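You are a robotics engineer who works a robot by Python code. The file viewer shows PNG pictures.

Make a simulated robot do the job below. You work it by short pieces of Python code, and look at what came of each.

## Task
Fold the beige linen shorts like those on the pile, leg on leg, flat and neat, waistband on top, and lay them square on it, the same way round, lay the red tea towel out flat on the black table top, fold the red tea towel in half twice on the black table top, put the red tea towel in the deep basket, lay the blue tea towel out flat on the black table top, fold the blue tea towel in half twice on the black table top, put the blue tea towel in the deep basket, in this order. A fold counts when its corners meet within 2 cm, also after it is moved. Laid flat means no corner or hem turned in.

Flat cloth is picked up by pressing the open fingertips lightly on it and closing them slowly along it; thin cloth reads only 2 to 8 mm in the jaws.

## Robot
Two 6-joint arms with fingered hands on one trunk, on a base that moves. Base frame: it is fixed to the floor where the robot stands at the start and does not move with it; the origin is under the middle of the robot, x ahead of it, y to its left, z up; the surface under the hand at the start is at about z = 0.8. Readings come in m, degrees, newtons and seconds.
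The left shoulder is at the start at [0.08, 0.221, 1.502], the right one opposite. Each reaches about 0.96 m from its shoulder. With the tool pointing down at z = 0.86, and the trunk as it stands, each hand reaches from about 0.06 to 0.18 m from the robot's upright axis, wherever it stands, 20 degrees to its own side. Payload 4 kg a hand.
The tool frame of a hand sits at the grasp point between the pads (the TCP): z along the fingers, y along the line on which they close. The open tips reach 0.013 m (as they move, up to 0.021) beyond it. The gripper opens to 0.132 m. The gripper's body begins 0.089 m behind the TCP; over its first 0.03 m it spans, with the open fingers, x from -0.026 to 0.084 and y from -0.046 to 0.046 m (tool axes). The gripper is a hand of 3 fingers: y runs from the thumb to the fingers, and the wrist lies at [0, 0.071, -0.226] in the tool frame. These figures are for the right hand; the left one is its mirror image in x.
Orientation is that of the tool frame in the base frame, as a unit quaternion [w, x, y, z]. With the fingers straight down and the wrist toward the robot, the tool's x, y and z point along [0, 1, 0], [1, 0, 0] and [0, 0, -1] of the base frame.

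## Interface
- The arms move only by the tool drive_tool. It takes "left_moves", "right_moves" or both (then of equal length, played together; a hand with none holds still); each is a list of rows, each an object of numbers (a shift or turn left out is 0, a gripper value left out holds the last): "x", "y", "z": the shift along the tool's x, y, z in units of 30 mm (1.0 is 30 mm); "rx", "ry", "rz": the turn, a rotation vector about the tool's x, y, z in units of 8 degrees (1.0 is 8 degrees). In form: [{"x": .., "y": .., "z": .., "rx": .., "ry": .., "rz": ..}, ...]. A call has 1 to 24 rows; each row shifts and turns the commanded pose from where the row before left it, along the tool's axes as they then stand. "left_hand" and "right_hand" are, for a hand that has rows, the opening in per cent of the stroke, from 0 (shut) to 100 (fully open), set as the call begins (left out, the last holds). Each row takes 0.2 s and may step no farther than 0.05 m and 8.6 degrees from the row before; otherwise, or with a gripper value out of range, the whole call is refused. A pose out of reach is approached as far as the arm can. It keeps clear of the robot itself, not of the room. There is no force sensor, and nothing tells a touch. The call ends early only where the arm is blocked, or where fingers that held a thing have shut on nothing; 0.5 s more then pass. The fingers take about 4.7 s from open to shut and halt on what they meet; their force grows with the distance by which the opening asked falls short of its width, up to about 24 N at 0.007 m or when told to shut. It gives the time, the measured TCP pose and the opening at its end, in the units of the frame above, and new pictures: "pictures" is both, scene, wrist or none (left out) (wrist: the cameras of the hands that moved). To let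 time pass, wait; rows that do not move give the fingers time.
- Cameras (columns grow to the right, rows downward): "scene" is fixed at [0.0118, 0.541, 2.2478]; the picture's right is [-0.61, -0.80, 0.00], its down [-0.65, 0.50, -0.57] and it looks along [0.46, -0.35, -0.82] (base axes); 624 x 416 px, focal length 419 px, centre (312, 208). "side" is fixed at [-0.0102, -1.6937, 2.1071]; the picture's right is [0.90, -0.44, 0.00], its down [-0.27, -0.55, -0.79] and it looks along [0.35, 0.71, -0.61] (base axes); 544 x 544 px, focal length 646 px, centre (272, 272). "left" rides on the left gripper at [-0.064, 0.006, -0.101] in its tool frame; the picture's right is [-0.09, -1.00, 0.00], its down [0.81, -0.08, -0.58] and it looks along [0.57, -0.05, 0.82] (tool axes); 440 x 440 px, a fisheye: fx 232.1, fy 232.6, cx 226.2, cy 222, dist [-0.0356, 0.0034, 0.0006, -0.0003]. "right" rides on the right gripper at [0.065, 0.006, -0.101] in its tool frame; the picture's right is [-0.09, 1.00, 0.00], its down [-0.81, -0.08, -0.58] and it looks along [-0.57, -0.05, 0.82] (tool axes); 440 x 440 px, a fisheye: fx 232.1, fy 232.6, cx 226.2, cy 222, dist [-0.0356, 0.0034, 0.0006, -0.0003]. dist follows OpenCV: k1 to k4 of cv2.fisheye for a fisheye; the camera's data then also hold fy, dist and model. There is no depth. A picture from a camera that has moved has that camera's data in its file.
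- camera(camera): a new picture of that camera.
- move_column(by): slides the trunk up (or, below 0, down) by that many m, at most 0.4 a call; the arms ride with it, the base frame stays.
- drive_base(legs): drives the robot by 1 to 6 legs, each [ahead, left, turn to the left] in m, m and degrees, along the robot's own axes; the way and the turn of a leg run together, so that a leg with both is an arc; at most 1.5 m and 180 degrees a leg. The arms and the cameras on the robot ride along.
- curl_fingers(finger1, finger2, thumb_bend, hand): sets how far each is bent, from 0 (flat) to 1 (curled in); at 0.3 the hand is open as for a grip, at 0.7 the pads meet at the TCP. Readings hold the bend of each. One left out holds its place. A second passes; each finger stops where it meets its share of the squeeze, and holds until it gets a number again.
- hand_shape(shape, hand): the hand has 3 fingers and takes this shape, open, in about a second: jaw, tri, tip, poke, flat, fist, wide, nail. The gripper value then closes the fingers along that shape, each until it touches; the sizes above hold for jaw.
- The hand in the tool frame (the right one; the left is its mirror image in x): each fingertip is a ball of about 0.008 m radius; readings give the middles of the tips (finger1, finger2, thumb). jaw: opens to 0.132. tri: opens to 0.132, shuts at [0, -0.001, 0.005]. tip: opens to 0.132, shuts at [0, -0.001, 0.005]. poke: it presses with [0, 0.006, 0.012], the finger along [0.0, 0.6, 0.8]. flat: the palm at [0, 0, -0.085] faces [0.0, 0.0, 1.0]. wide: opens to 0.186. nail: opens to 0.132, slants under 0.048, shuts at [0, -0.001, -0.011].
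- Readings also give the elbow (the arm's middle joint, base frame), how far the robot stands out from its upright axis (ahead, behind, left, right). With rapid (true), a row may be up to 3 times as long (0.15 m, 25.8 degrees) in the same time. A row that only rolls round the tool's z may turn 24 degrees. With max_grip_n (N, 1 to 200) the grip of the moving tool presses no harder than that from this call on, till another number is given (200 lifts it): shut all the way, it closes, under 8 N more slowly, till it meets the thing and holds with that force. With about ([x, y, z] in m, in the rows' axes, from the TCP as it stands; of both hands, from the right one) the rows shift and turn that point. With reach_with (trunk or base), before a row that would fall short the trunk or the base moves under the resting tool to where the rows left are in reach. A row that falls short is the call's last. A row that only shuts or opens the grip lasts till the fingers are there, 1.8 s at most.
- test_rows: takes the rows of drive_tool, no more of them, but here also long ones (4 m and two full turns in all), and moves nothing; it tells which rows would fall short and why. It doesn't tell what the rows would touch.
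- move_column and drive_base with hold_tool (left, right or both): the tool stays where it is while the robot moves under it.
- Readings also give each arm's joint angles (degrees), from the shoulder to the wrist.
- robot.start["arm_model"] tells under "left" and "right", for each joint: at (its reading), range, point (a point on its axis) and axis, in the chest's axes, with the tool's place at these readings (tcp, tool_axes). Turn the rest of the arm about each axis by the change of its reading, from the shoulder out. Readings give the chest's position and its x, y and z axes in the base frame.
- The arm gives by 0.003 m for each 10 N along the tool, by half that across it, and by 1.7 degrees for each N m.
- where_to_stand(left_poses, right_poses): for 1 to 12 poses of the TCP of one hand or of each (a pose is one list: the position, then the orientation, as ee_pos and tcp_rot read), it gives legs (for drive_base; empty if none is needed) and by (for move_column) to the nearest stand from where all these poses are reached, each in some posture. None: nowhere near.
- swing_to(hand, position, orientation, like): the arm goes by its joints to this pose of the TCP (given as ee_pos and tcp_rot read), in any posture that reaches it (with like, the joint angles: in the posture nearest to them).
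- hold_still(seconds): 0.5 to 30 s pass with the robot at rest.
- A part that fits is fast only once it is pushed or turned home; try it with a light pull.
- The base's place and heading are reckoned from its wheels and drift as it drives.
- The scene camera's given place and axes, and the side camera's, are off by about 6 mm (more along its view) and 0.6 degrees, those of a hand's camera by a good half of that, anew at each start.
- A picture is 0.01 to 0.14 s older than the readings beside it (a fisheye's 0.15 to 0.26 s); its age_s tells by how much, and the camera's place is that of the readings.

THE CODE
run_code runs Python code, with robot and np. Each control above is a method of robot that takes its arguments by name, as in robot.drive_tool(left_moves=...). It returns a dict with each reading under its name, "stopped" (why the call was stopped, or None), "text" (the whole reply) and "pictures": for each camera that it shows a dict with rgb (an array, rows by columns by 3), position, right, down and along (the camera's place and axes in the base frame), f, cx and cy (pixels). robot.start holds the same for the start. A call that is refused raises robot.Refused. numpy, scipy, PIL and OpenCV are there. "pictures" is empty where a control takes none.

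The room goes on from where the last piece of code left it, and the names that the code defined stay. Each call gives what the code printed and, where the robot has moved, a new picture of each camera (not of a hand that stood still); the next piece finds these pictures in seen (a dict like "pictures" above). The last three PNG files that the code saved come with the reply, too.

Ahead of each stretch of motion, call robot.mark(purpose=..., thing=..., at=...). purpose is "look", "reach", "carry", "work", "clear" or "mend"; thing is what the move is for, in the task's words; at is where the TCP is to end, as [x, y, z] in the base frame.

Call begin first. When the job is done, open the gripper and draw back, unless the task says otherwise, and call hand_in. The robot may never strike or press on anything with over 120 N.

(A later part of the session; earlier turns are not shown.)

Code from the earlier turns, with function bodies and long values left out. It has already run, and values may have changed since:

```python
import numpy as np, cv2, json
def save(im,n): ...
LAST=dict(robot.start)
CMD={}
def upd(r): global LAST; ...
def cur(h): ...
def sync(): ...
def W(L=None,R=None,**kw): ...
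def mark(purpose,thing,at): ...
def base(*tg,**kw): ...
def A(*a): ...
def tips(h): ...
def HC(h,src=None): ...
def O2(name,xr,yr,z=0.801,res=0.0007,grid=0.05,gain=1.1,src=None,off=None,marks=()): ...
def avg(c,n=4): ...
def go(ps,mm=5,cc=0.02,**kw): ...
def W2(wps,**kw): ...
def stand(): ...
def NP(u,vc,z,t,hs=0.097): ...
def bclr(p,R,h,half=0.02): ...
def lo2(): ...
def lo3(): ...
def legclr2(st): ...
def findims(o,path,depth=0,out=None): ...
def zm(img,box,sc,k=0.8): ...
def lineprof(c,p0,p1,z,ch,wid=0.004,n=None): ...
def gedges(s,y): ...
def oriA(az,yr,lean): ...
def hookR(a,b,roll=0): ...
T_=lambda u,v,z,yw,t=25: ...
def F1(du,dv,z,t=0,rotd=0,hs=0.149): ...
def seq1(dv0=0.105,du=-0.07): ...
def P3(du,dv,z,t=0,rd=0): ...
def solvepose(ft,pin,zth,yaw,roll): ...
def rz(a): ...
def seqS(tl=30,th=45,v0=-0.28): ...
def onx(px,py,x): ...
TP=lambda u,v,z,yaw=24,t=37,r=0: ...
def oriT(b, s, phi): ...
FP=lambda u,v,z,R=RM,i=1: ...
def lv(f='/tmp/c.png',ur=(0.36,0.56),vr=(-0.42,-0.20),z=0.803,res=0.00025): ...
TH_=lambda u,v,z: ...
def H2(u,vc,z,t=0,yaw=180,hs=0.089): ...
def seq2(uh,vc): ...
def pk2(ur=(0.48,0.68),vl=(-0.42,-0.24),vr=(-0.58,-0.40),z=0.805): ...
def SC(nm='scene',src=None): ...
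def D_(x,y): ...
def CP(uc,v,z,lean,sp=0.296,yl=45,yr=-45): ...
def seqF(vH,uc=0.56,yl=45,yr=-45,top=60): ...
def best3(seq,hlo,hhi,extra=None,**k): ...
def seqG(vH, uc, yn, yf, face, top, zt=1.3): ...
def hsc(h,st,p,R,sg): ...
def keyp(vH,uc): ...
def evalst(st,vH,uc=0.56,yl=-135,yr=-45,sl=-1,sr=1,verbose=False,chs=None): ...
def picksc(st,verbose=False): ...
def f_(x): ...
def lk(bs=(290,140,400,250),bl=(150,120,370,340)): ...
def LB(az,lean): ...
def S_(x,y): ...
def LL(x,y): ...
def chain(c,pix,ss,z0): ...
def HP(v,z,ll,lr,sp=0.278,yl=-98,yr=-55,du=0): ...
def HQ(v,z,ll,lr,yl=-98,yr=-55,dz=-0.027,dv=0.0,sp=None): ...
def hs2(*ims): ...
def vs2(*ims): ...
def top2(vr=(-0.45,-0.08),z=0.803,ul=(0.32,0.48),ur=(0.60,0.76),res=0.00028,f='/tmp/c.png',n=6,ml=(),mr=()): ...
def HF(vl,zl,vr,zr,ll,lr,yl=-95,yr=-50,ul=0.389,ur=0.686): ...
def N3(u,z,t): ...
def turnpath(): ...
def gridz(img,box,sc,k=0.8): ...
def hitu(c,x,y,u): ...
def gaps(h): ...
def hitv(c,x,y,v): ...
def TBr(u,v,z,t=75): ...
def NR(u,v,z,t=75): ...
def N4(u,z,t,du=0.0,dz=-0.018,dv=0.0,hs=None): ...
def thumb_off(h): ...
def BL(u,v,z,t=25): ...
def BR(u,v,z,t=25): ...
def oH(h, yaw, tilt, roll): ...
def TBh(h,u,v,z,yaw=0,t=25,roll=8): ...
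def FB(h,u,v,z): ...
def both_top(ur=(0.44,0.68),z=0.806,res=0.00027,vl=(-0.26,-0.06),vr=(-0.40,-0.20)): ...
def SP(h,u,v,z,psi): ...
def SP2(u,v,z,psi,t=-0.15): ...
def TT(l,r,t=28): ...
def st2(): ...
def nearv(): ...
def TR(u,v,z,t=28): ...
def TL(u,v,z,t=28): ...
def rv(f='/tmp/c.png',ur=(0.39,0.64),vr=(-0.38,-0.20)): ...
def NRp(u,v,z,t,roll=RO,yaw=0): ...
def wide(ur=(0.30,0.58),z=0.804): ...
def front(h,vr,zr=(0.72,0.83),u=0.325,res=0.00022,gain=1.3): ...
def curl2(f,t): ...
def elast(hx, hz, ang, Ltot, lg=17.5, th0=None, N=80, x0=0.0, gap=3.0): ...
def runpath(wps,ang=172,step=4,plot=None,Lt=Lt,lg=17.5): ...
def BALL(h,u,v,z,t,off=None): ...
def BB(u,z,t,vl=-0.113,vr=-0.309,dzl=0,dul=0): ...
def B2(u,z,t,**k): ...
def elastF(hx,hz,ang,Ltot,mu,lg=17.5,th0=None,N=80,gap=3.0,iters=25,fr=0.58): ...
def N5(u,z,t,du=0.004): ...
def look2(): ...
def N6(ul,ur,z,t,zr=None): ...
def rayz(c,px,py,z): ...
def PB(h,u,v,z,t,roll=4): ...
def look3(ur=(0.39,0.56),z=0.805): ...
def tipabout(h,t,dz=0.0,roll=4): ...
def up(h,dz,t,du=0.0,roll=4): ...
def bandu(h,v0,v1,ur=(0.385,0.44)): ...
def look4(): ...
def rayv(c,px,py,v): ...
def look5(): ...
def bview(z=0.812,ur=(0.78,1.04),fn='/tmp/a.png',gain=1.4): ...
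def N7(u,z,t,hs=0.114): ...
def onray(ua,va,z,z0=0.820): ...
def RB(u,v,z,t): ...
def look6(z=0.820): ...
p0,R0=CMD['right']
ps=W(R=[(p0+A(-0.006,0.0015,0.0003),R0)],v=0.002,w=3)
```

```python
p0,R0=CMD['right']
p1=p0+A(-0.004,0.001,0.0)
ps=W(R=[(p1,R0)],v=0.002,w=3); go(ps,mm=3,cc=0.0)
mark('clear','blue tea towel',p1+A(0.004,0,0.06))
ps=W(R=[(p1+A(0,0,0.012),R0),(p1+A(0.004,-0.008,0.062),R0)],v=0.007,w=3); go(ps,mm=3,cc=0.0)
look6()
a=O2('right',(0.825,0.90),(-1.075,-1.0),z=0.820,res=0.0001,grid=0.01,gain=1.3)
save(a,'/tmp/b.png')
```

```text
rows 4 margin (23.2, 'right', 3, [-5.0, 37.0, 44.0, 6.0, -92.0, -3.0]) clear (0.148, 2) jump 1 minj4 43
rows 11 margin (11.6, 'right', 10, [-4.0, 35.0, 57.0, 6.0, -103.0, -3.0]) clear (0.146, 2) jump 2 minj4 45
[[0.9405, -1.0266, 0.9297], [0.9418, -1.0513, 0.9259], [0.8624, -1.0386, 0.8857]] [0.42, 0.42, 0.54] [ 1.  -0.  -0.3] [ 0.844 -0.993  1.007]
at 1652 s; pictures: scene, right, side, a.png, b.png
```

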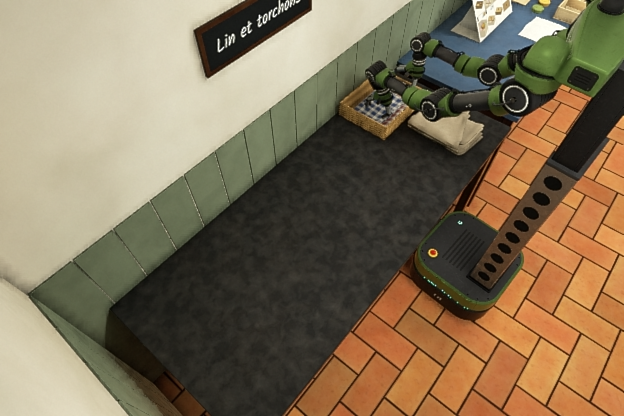

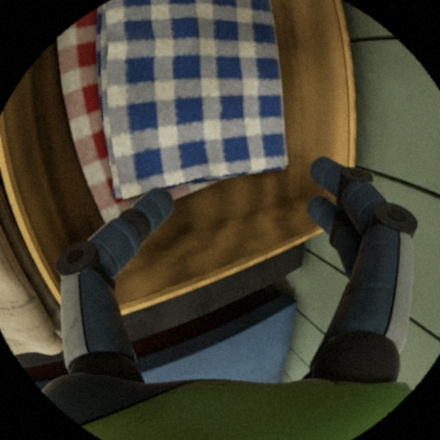

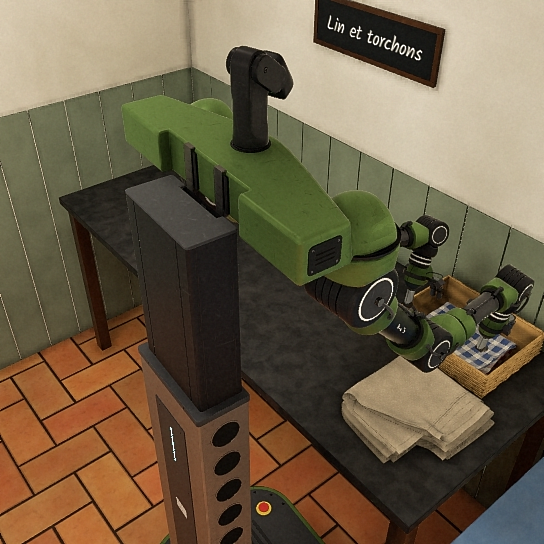

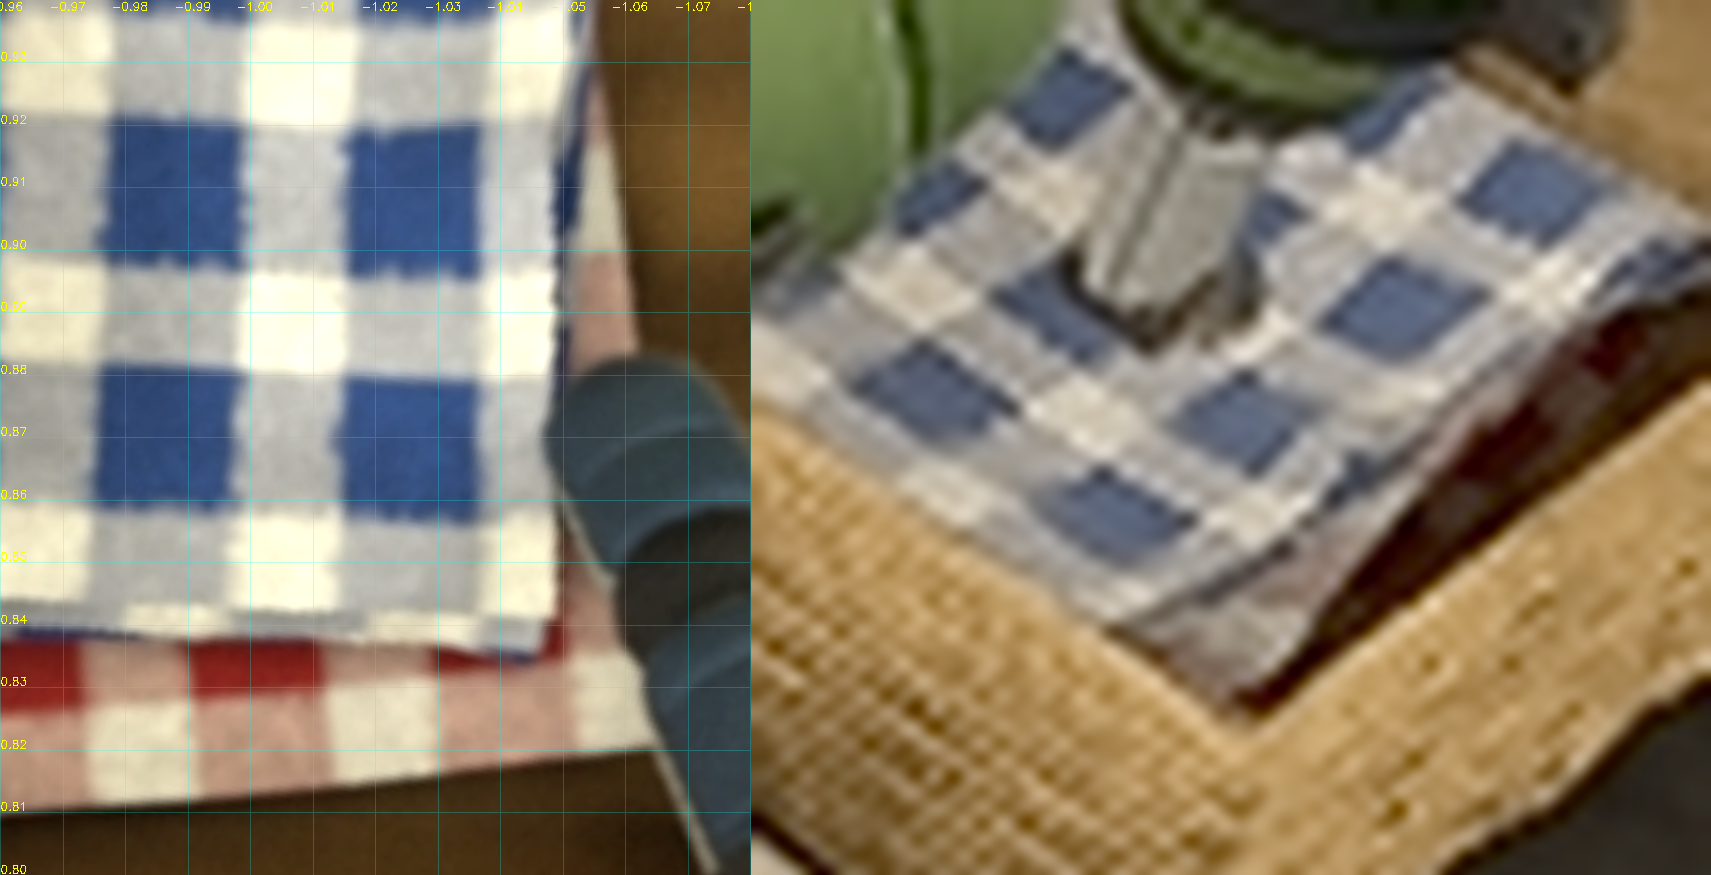

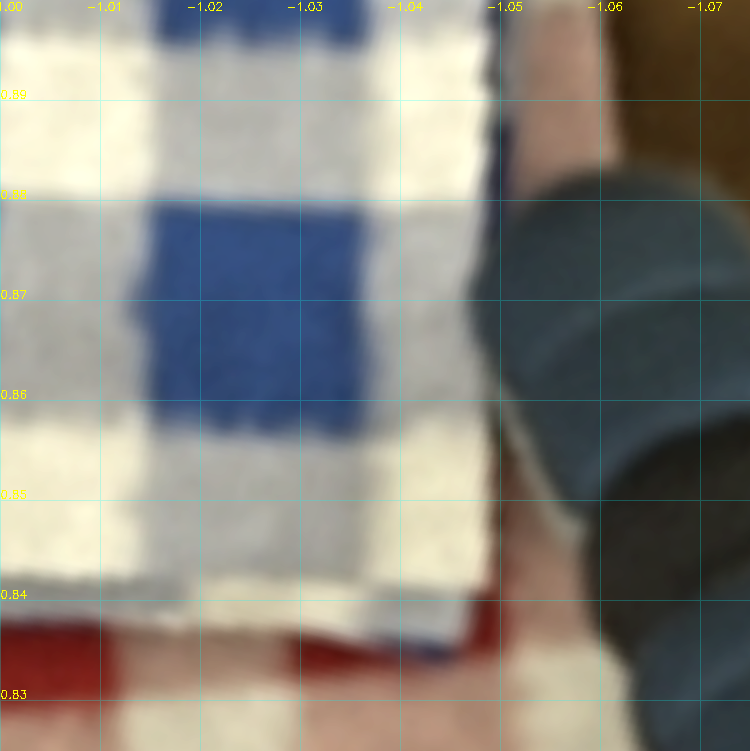

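```python
mark('clear','blue tea towel',A(0.50,-0.91,1.03))
upd(robot.move_column(by=0.06)); sync()
ps=W2([NP(0.845,-0.9325,1.025,42,0.115)],v=0.012,w=3.5)
go(ps,mm=3,cc=0.0,lh=100,rh=100)
for c in ('left','right','side','scene'): avg(c,10)
a=O2('left',(0.76,1.06),(-1.0,-0.75),z=0.818,res=0.00032,grid=0.02,gain=1.3); b=O2('right',(0.76,1.06),(-1.11,-0.86),z=0.818,res=0.00032,grid=0.02,gain=1.3)
save(hs2(a,b),'/tmp/a.png')
print(LAST['left_grip_width'],LAST['right_grip_width'],[tips(h)[:,2].min().round(3) for h in ('left','right')])
```

```text
rows 10 margin (3.5, 'left', 2, [-11.0, 33.0, 62.0, 11.0, -112.0, 13.0]) clear (0.153, 0) jump 8 minj4 47
0.131 0.1314 [np.float64(0.972), np.float64(0.972)]
at 1656 s; pictures: scene, right, left, side, a.png
```

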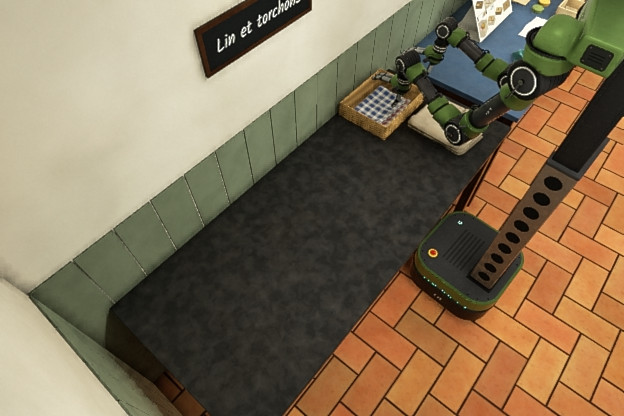

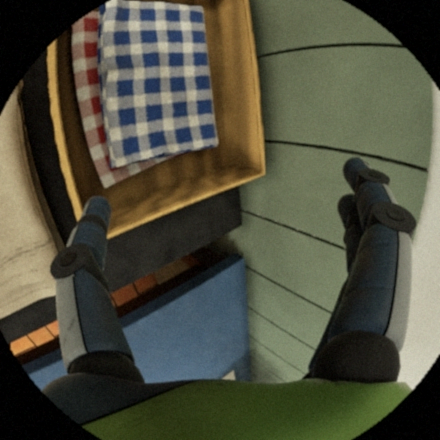

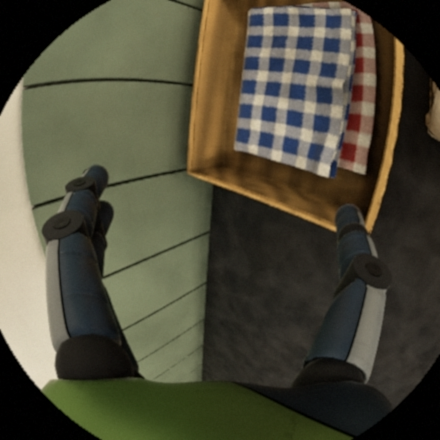

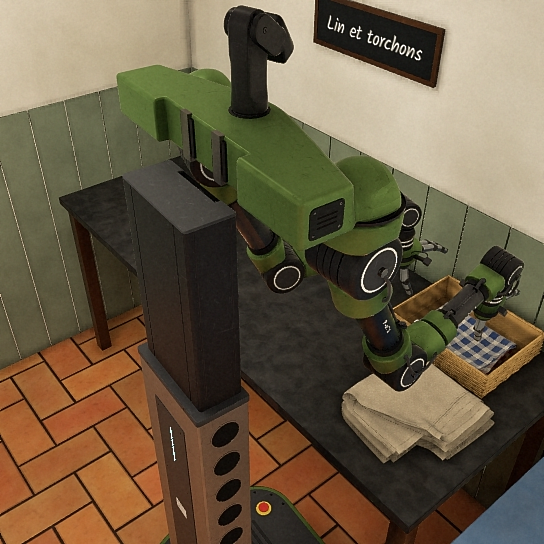

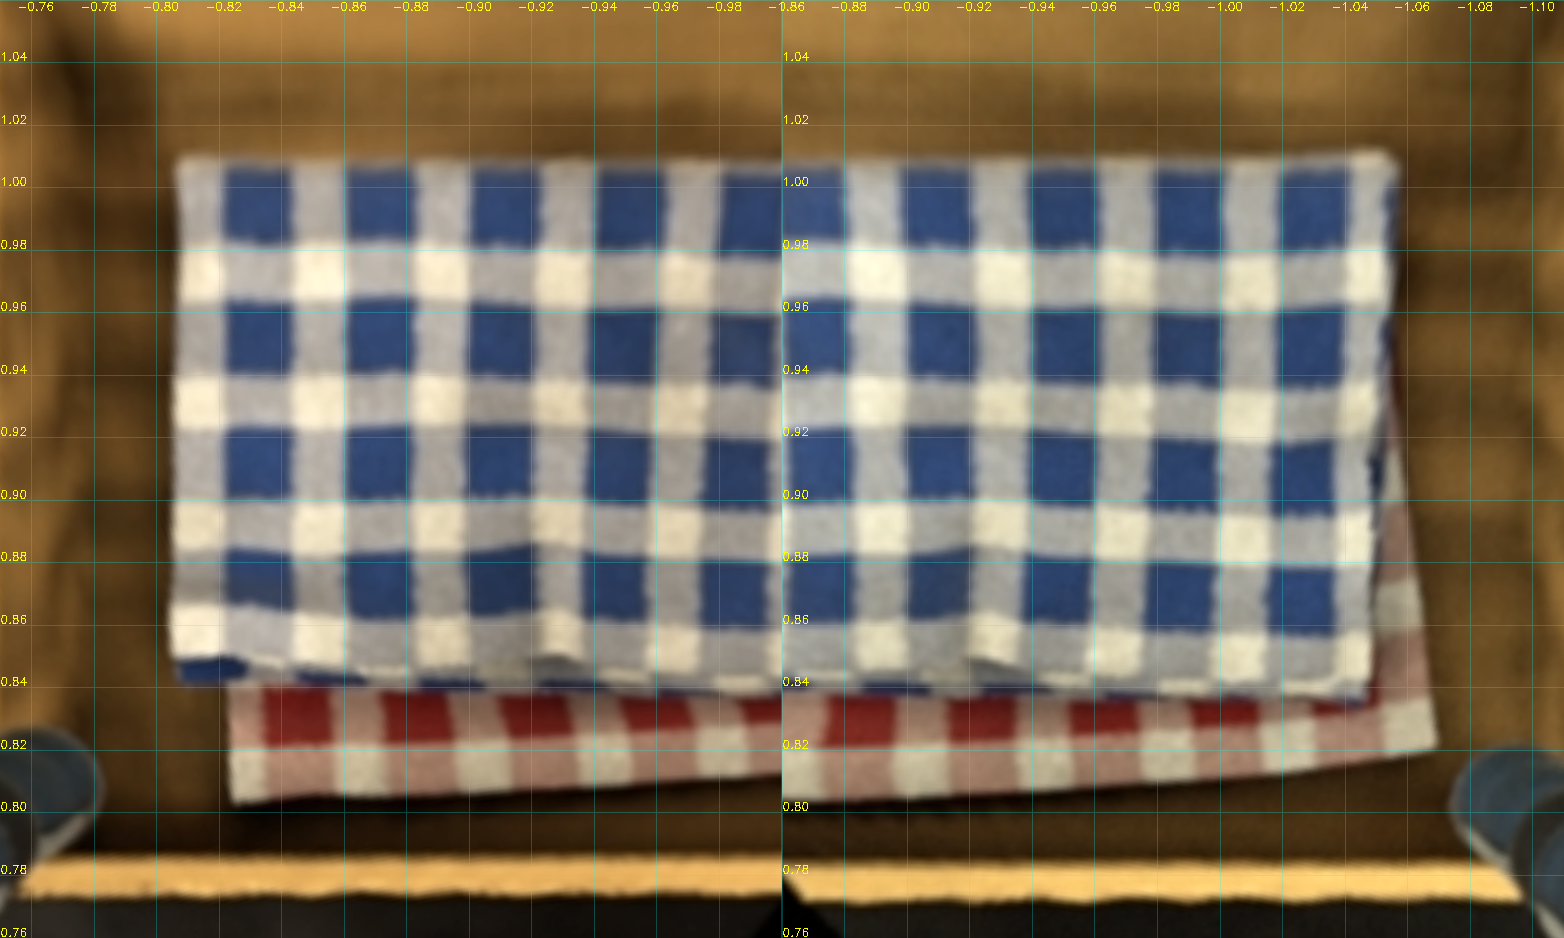

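```python
s=stand()
base((s[0]-0.36,s[1]+0.02,s[2]))
for c in ('left','right','side','scene'): avg(c,10)
save(np.hstack([zm(seen['side']['rgb'],(334,265,544,475),4.2,0.85),zm(seen['scene']['rgb'],(330,40,498,208),5.25,0.85)]),'/tmp/a.png')
s0=robot.start['pictures']
save(np.hstack([s0['scene']['rgb'],seen['scene']['rgb']]),'/tmp/b.png')
save(np.hstack([s0['side']['rgb'],seen['side']['rgb']]),'/tmp/c.png')
```

```text
legs [[-0.3606, -0.0001, 0.0]] -> [-0.179, -0.839, -3.1, 1.497]
at 1659 s; pictures: scene, right, left, side, a.png, b.png, c.png
```

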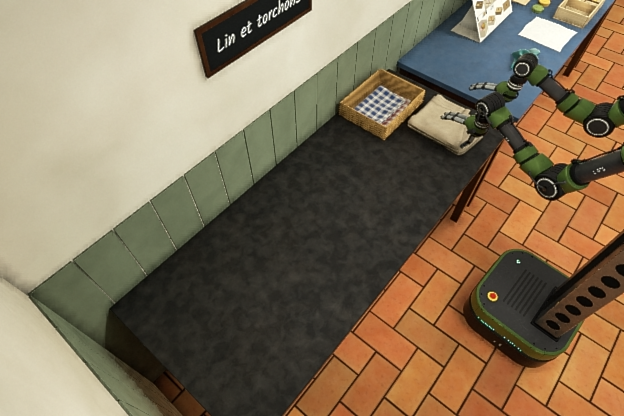

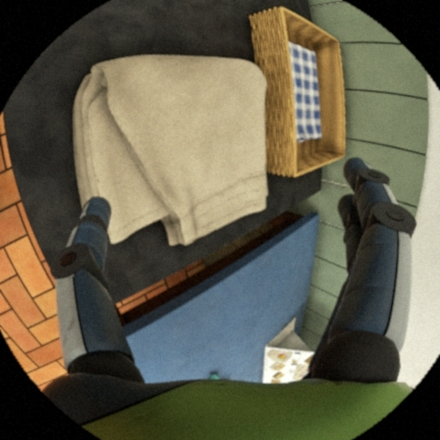

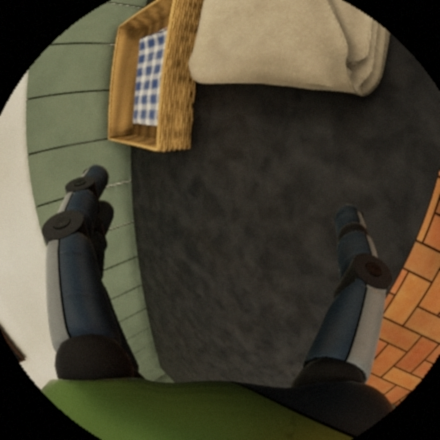

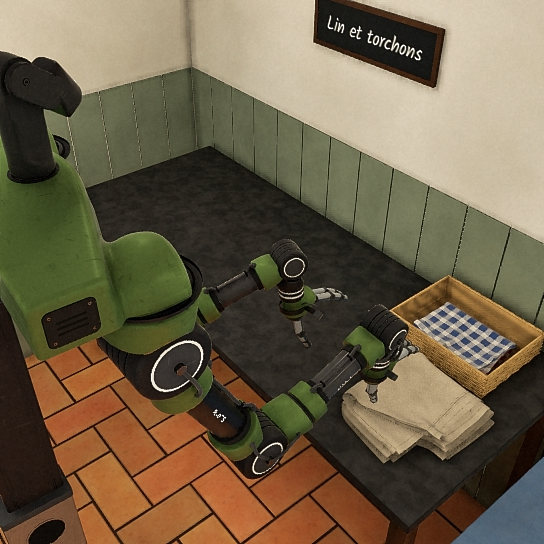

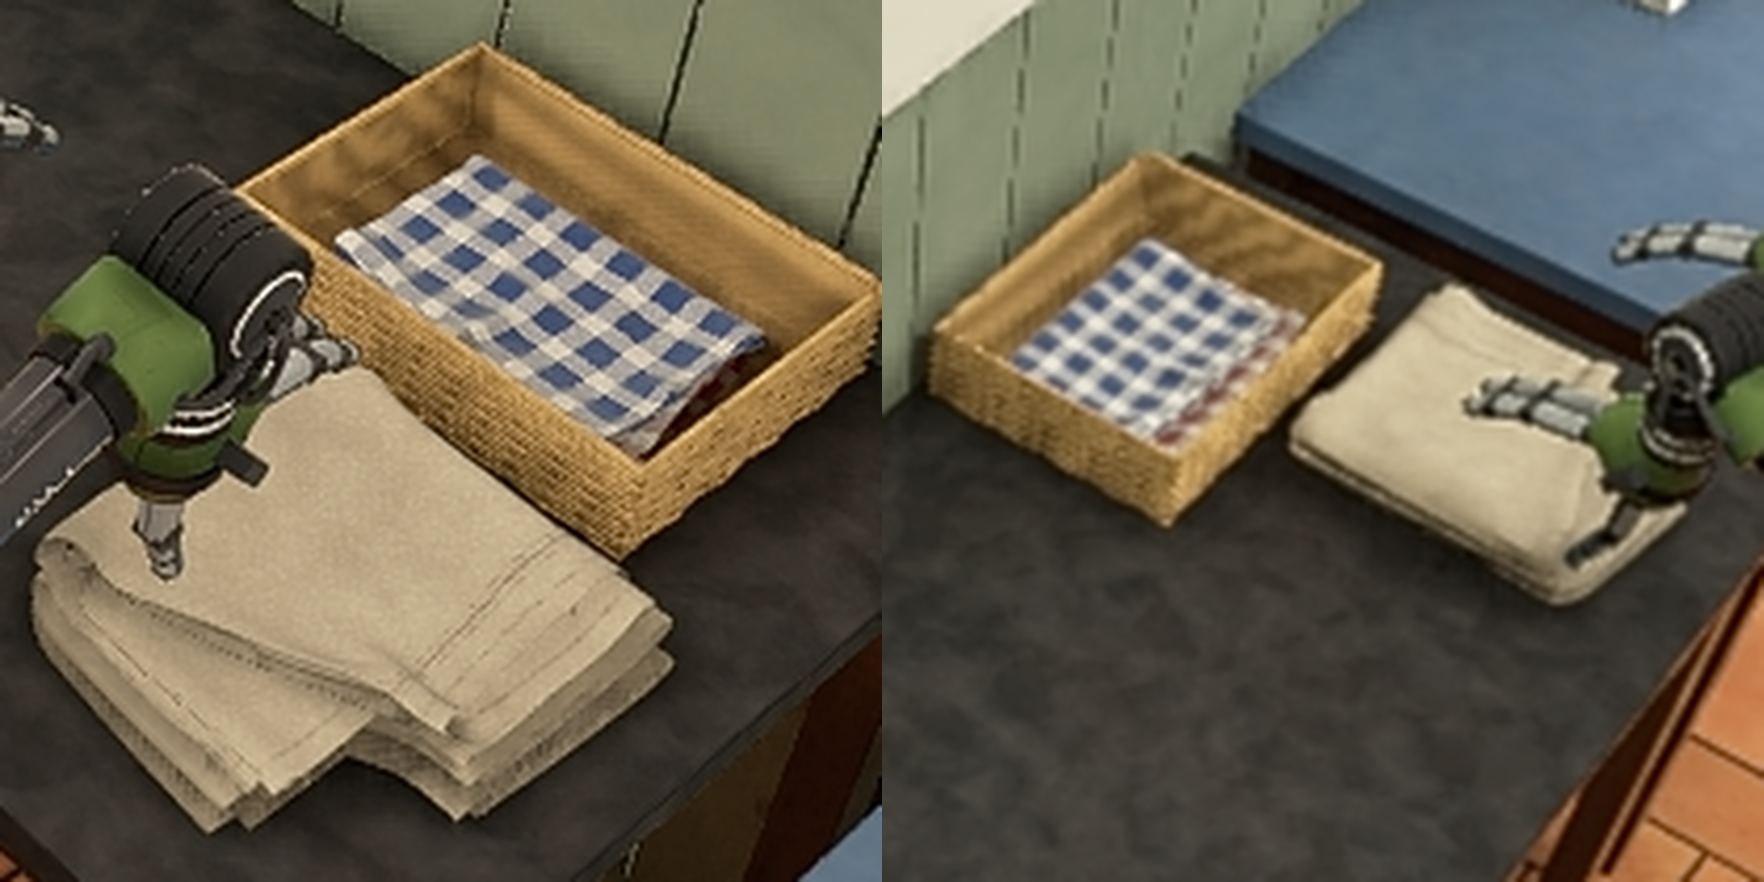

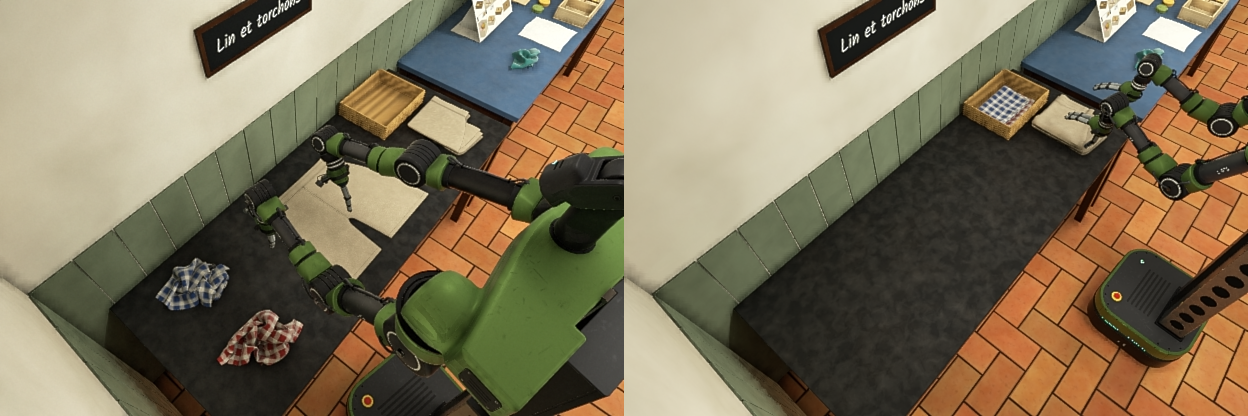

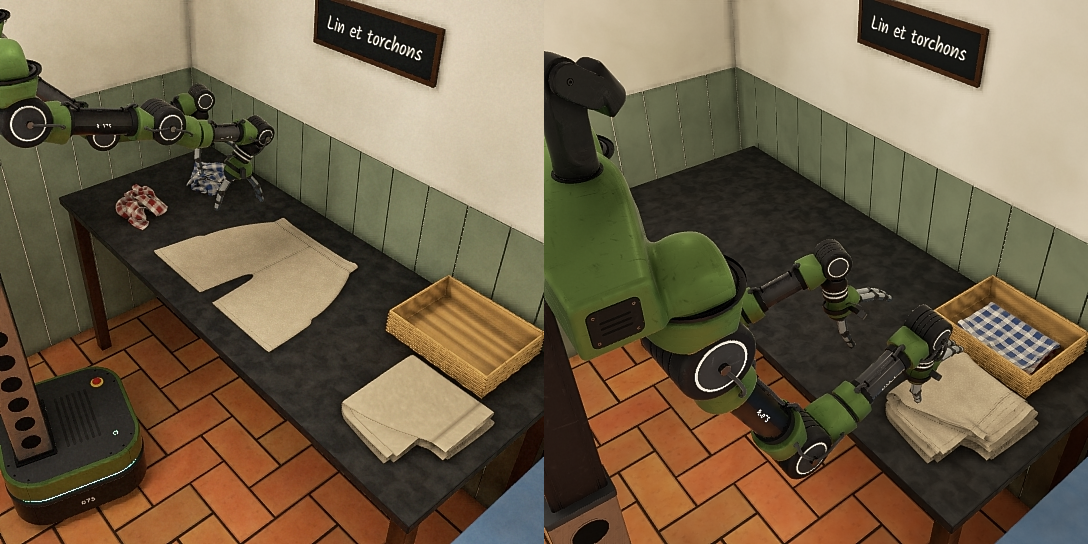

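```python
s=stand()
mark('clear','blue tea towel',A(0.27,-0.90,1.03))
r=base((s[0]-0.22,s[1]+0.012,s[2])); print(r.get('stopped'))
print([tips(h).round(3).tolist() for h in ('left','right')])
for c in ('side','scene'): avg(c,8)
save(np.hstack([zm(seen['side']['rgb'],(334,265,544,475),4.2,0.85),zm(seen['scene']['rgb'],(330,40,498,208),5.25,0.85)]),'/tmp/a.png')
```

```text
legs [[-0.2203, 0.0001, 0.0]] -> [-0.401, -0.824, -3.4, 1.497]
None
[[[0.32, -0.799, 1.072], [0.323, -0.776, 1.07], [0.211, -0.788, 0.972]], [[0.32, -1.006, 1.072], [0.322, -1.029, 1.069], [0.21, -1.017, 0.971]]]
at 1661 s; pictures: scene, right, left, side, a.png
```

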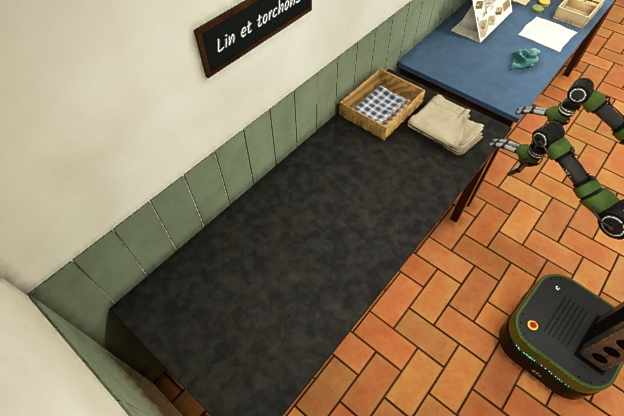

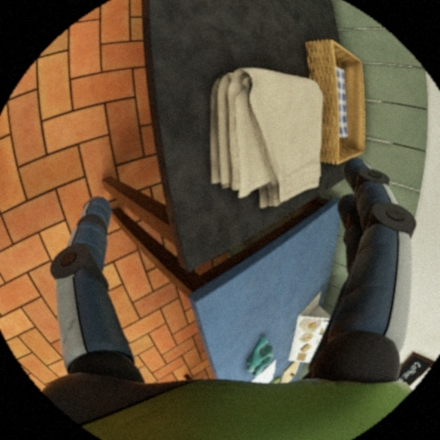

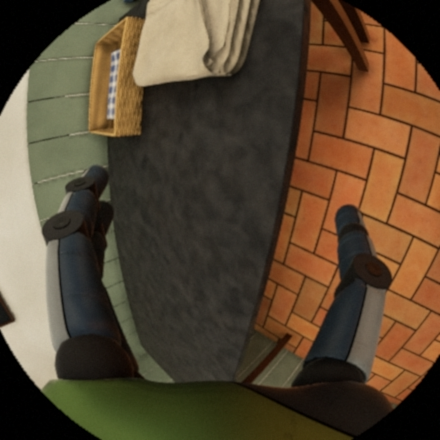

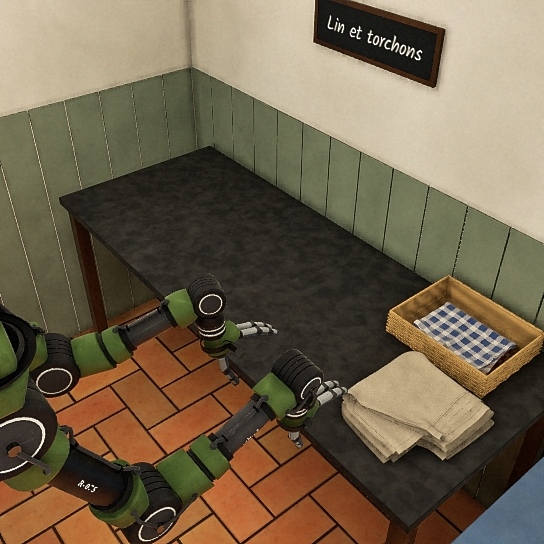

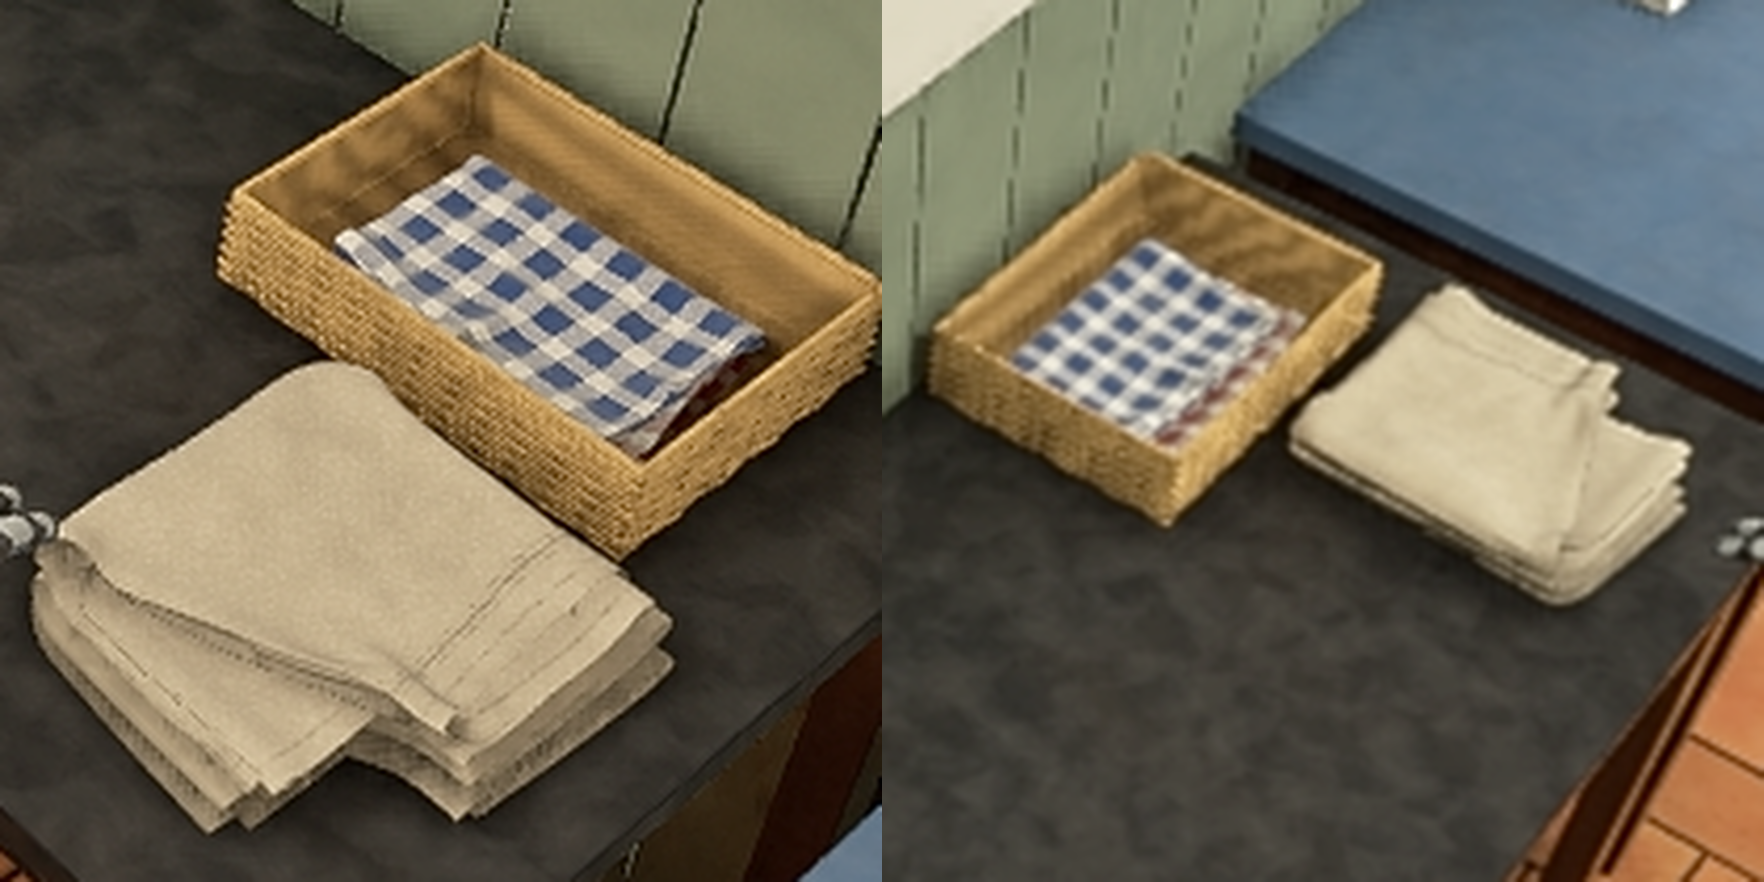

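Request:
hand_in()

```text
Handed in.
```

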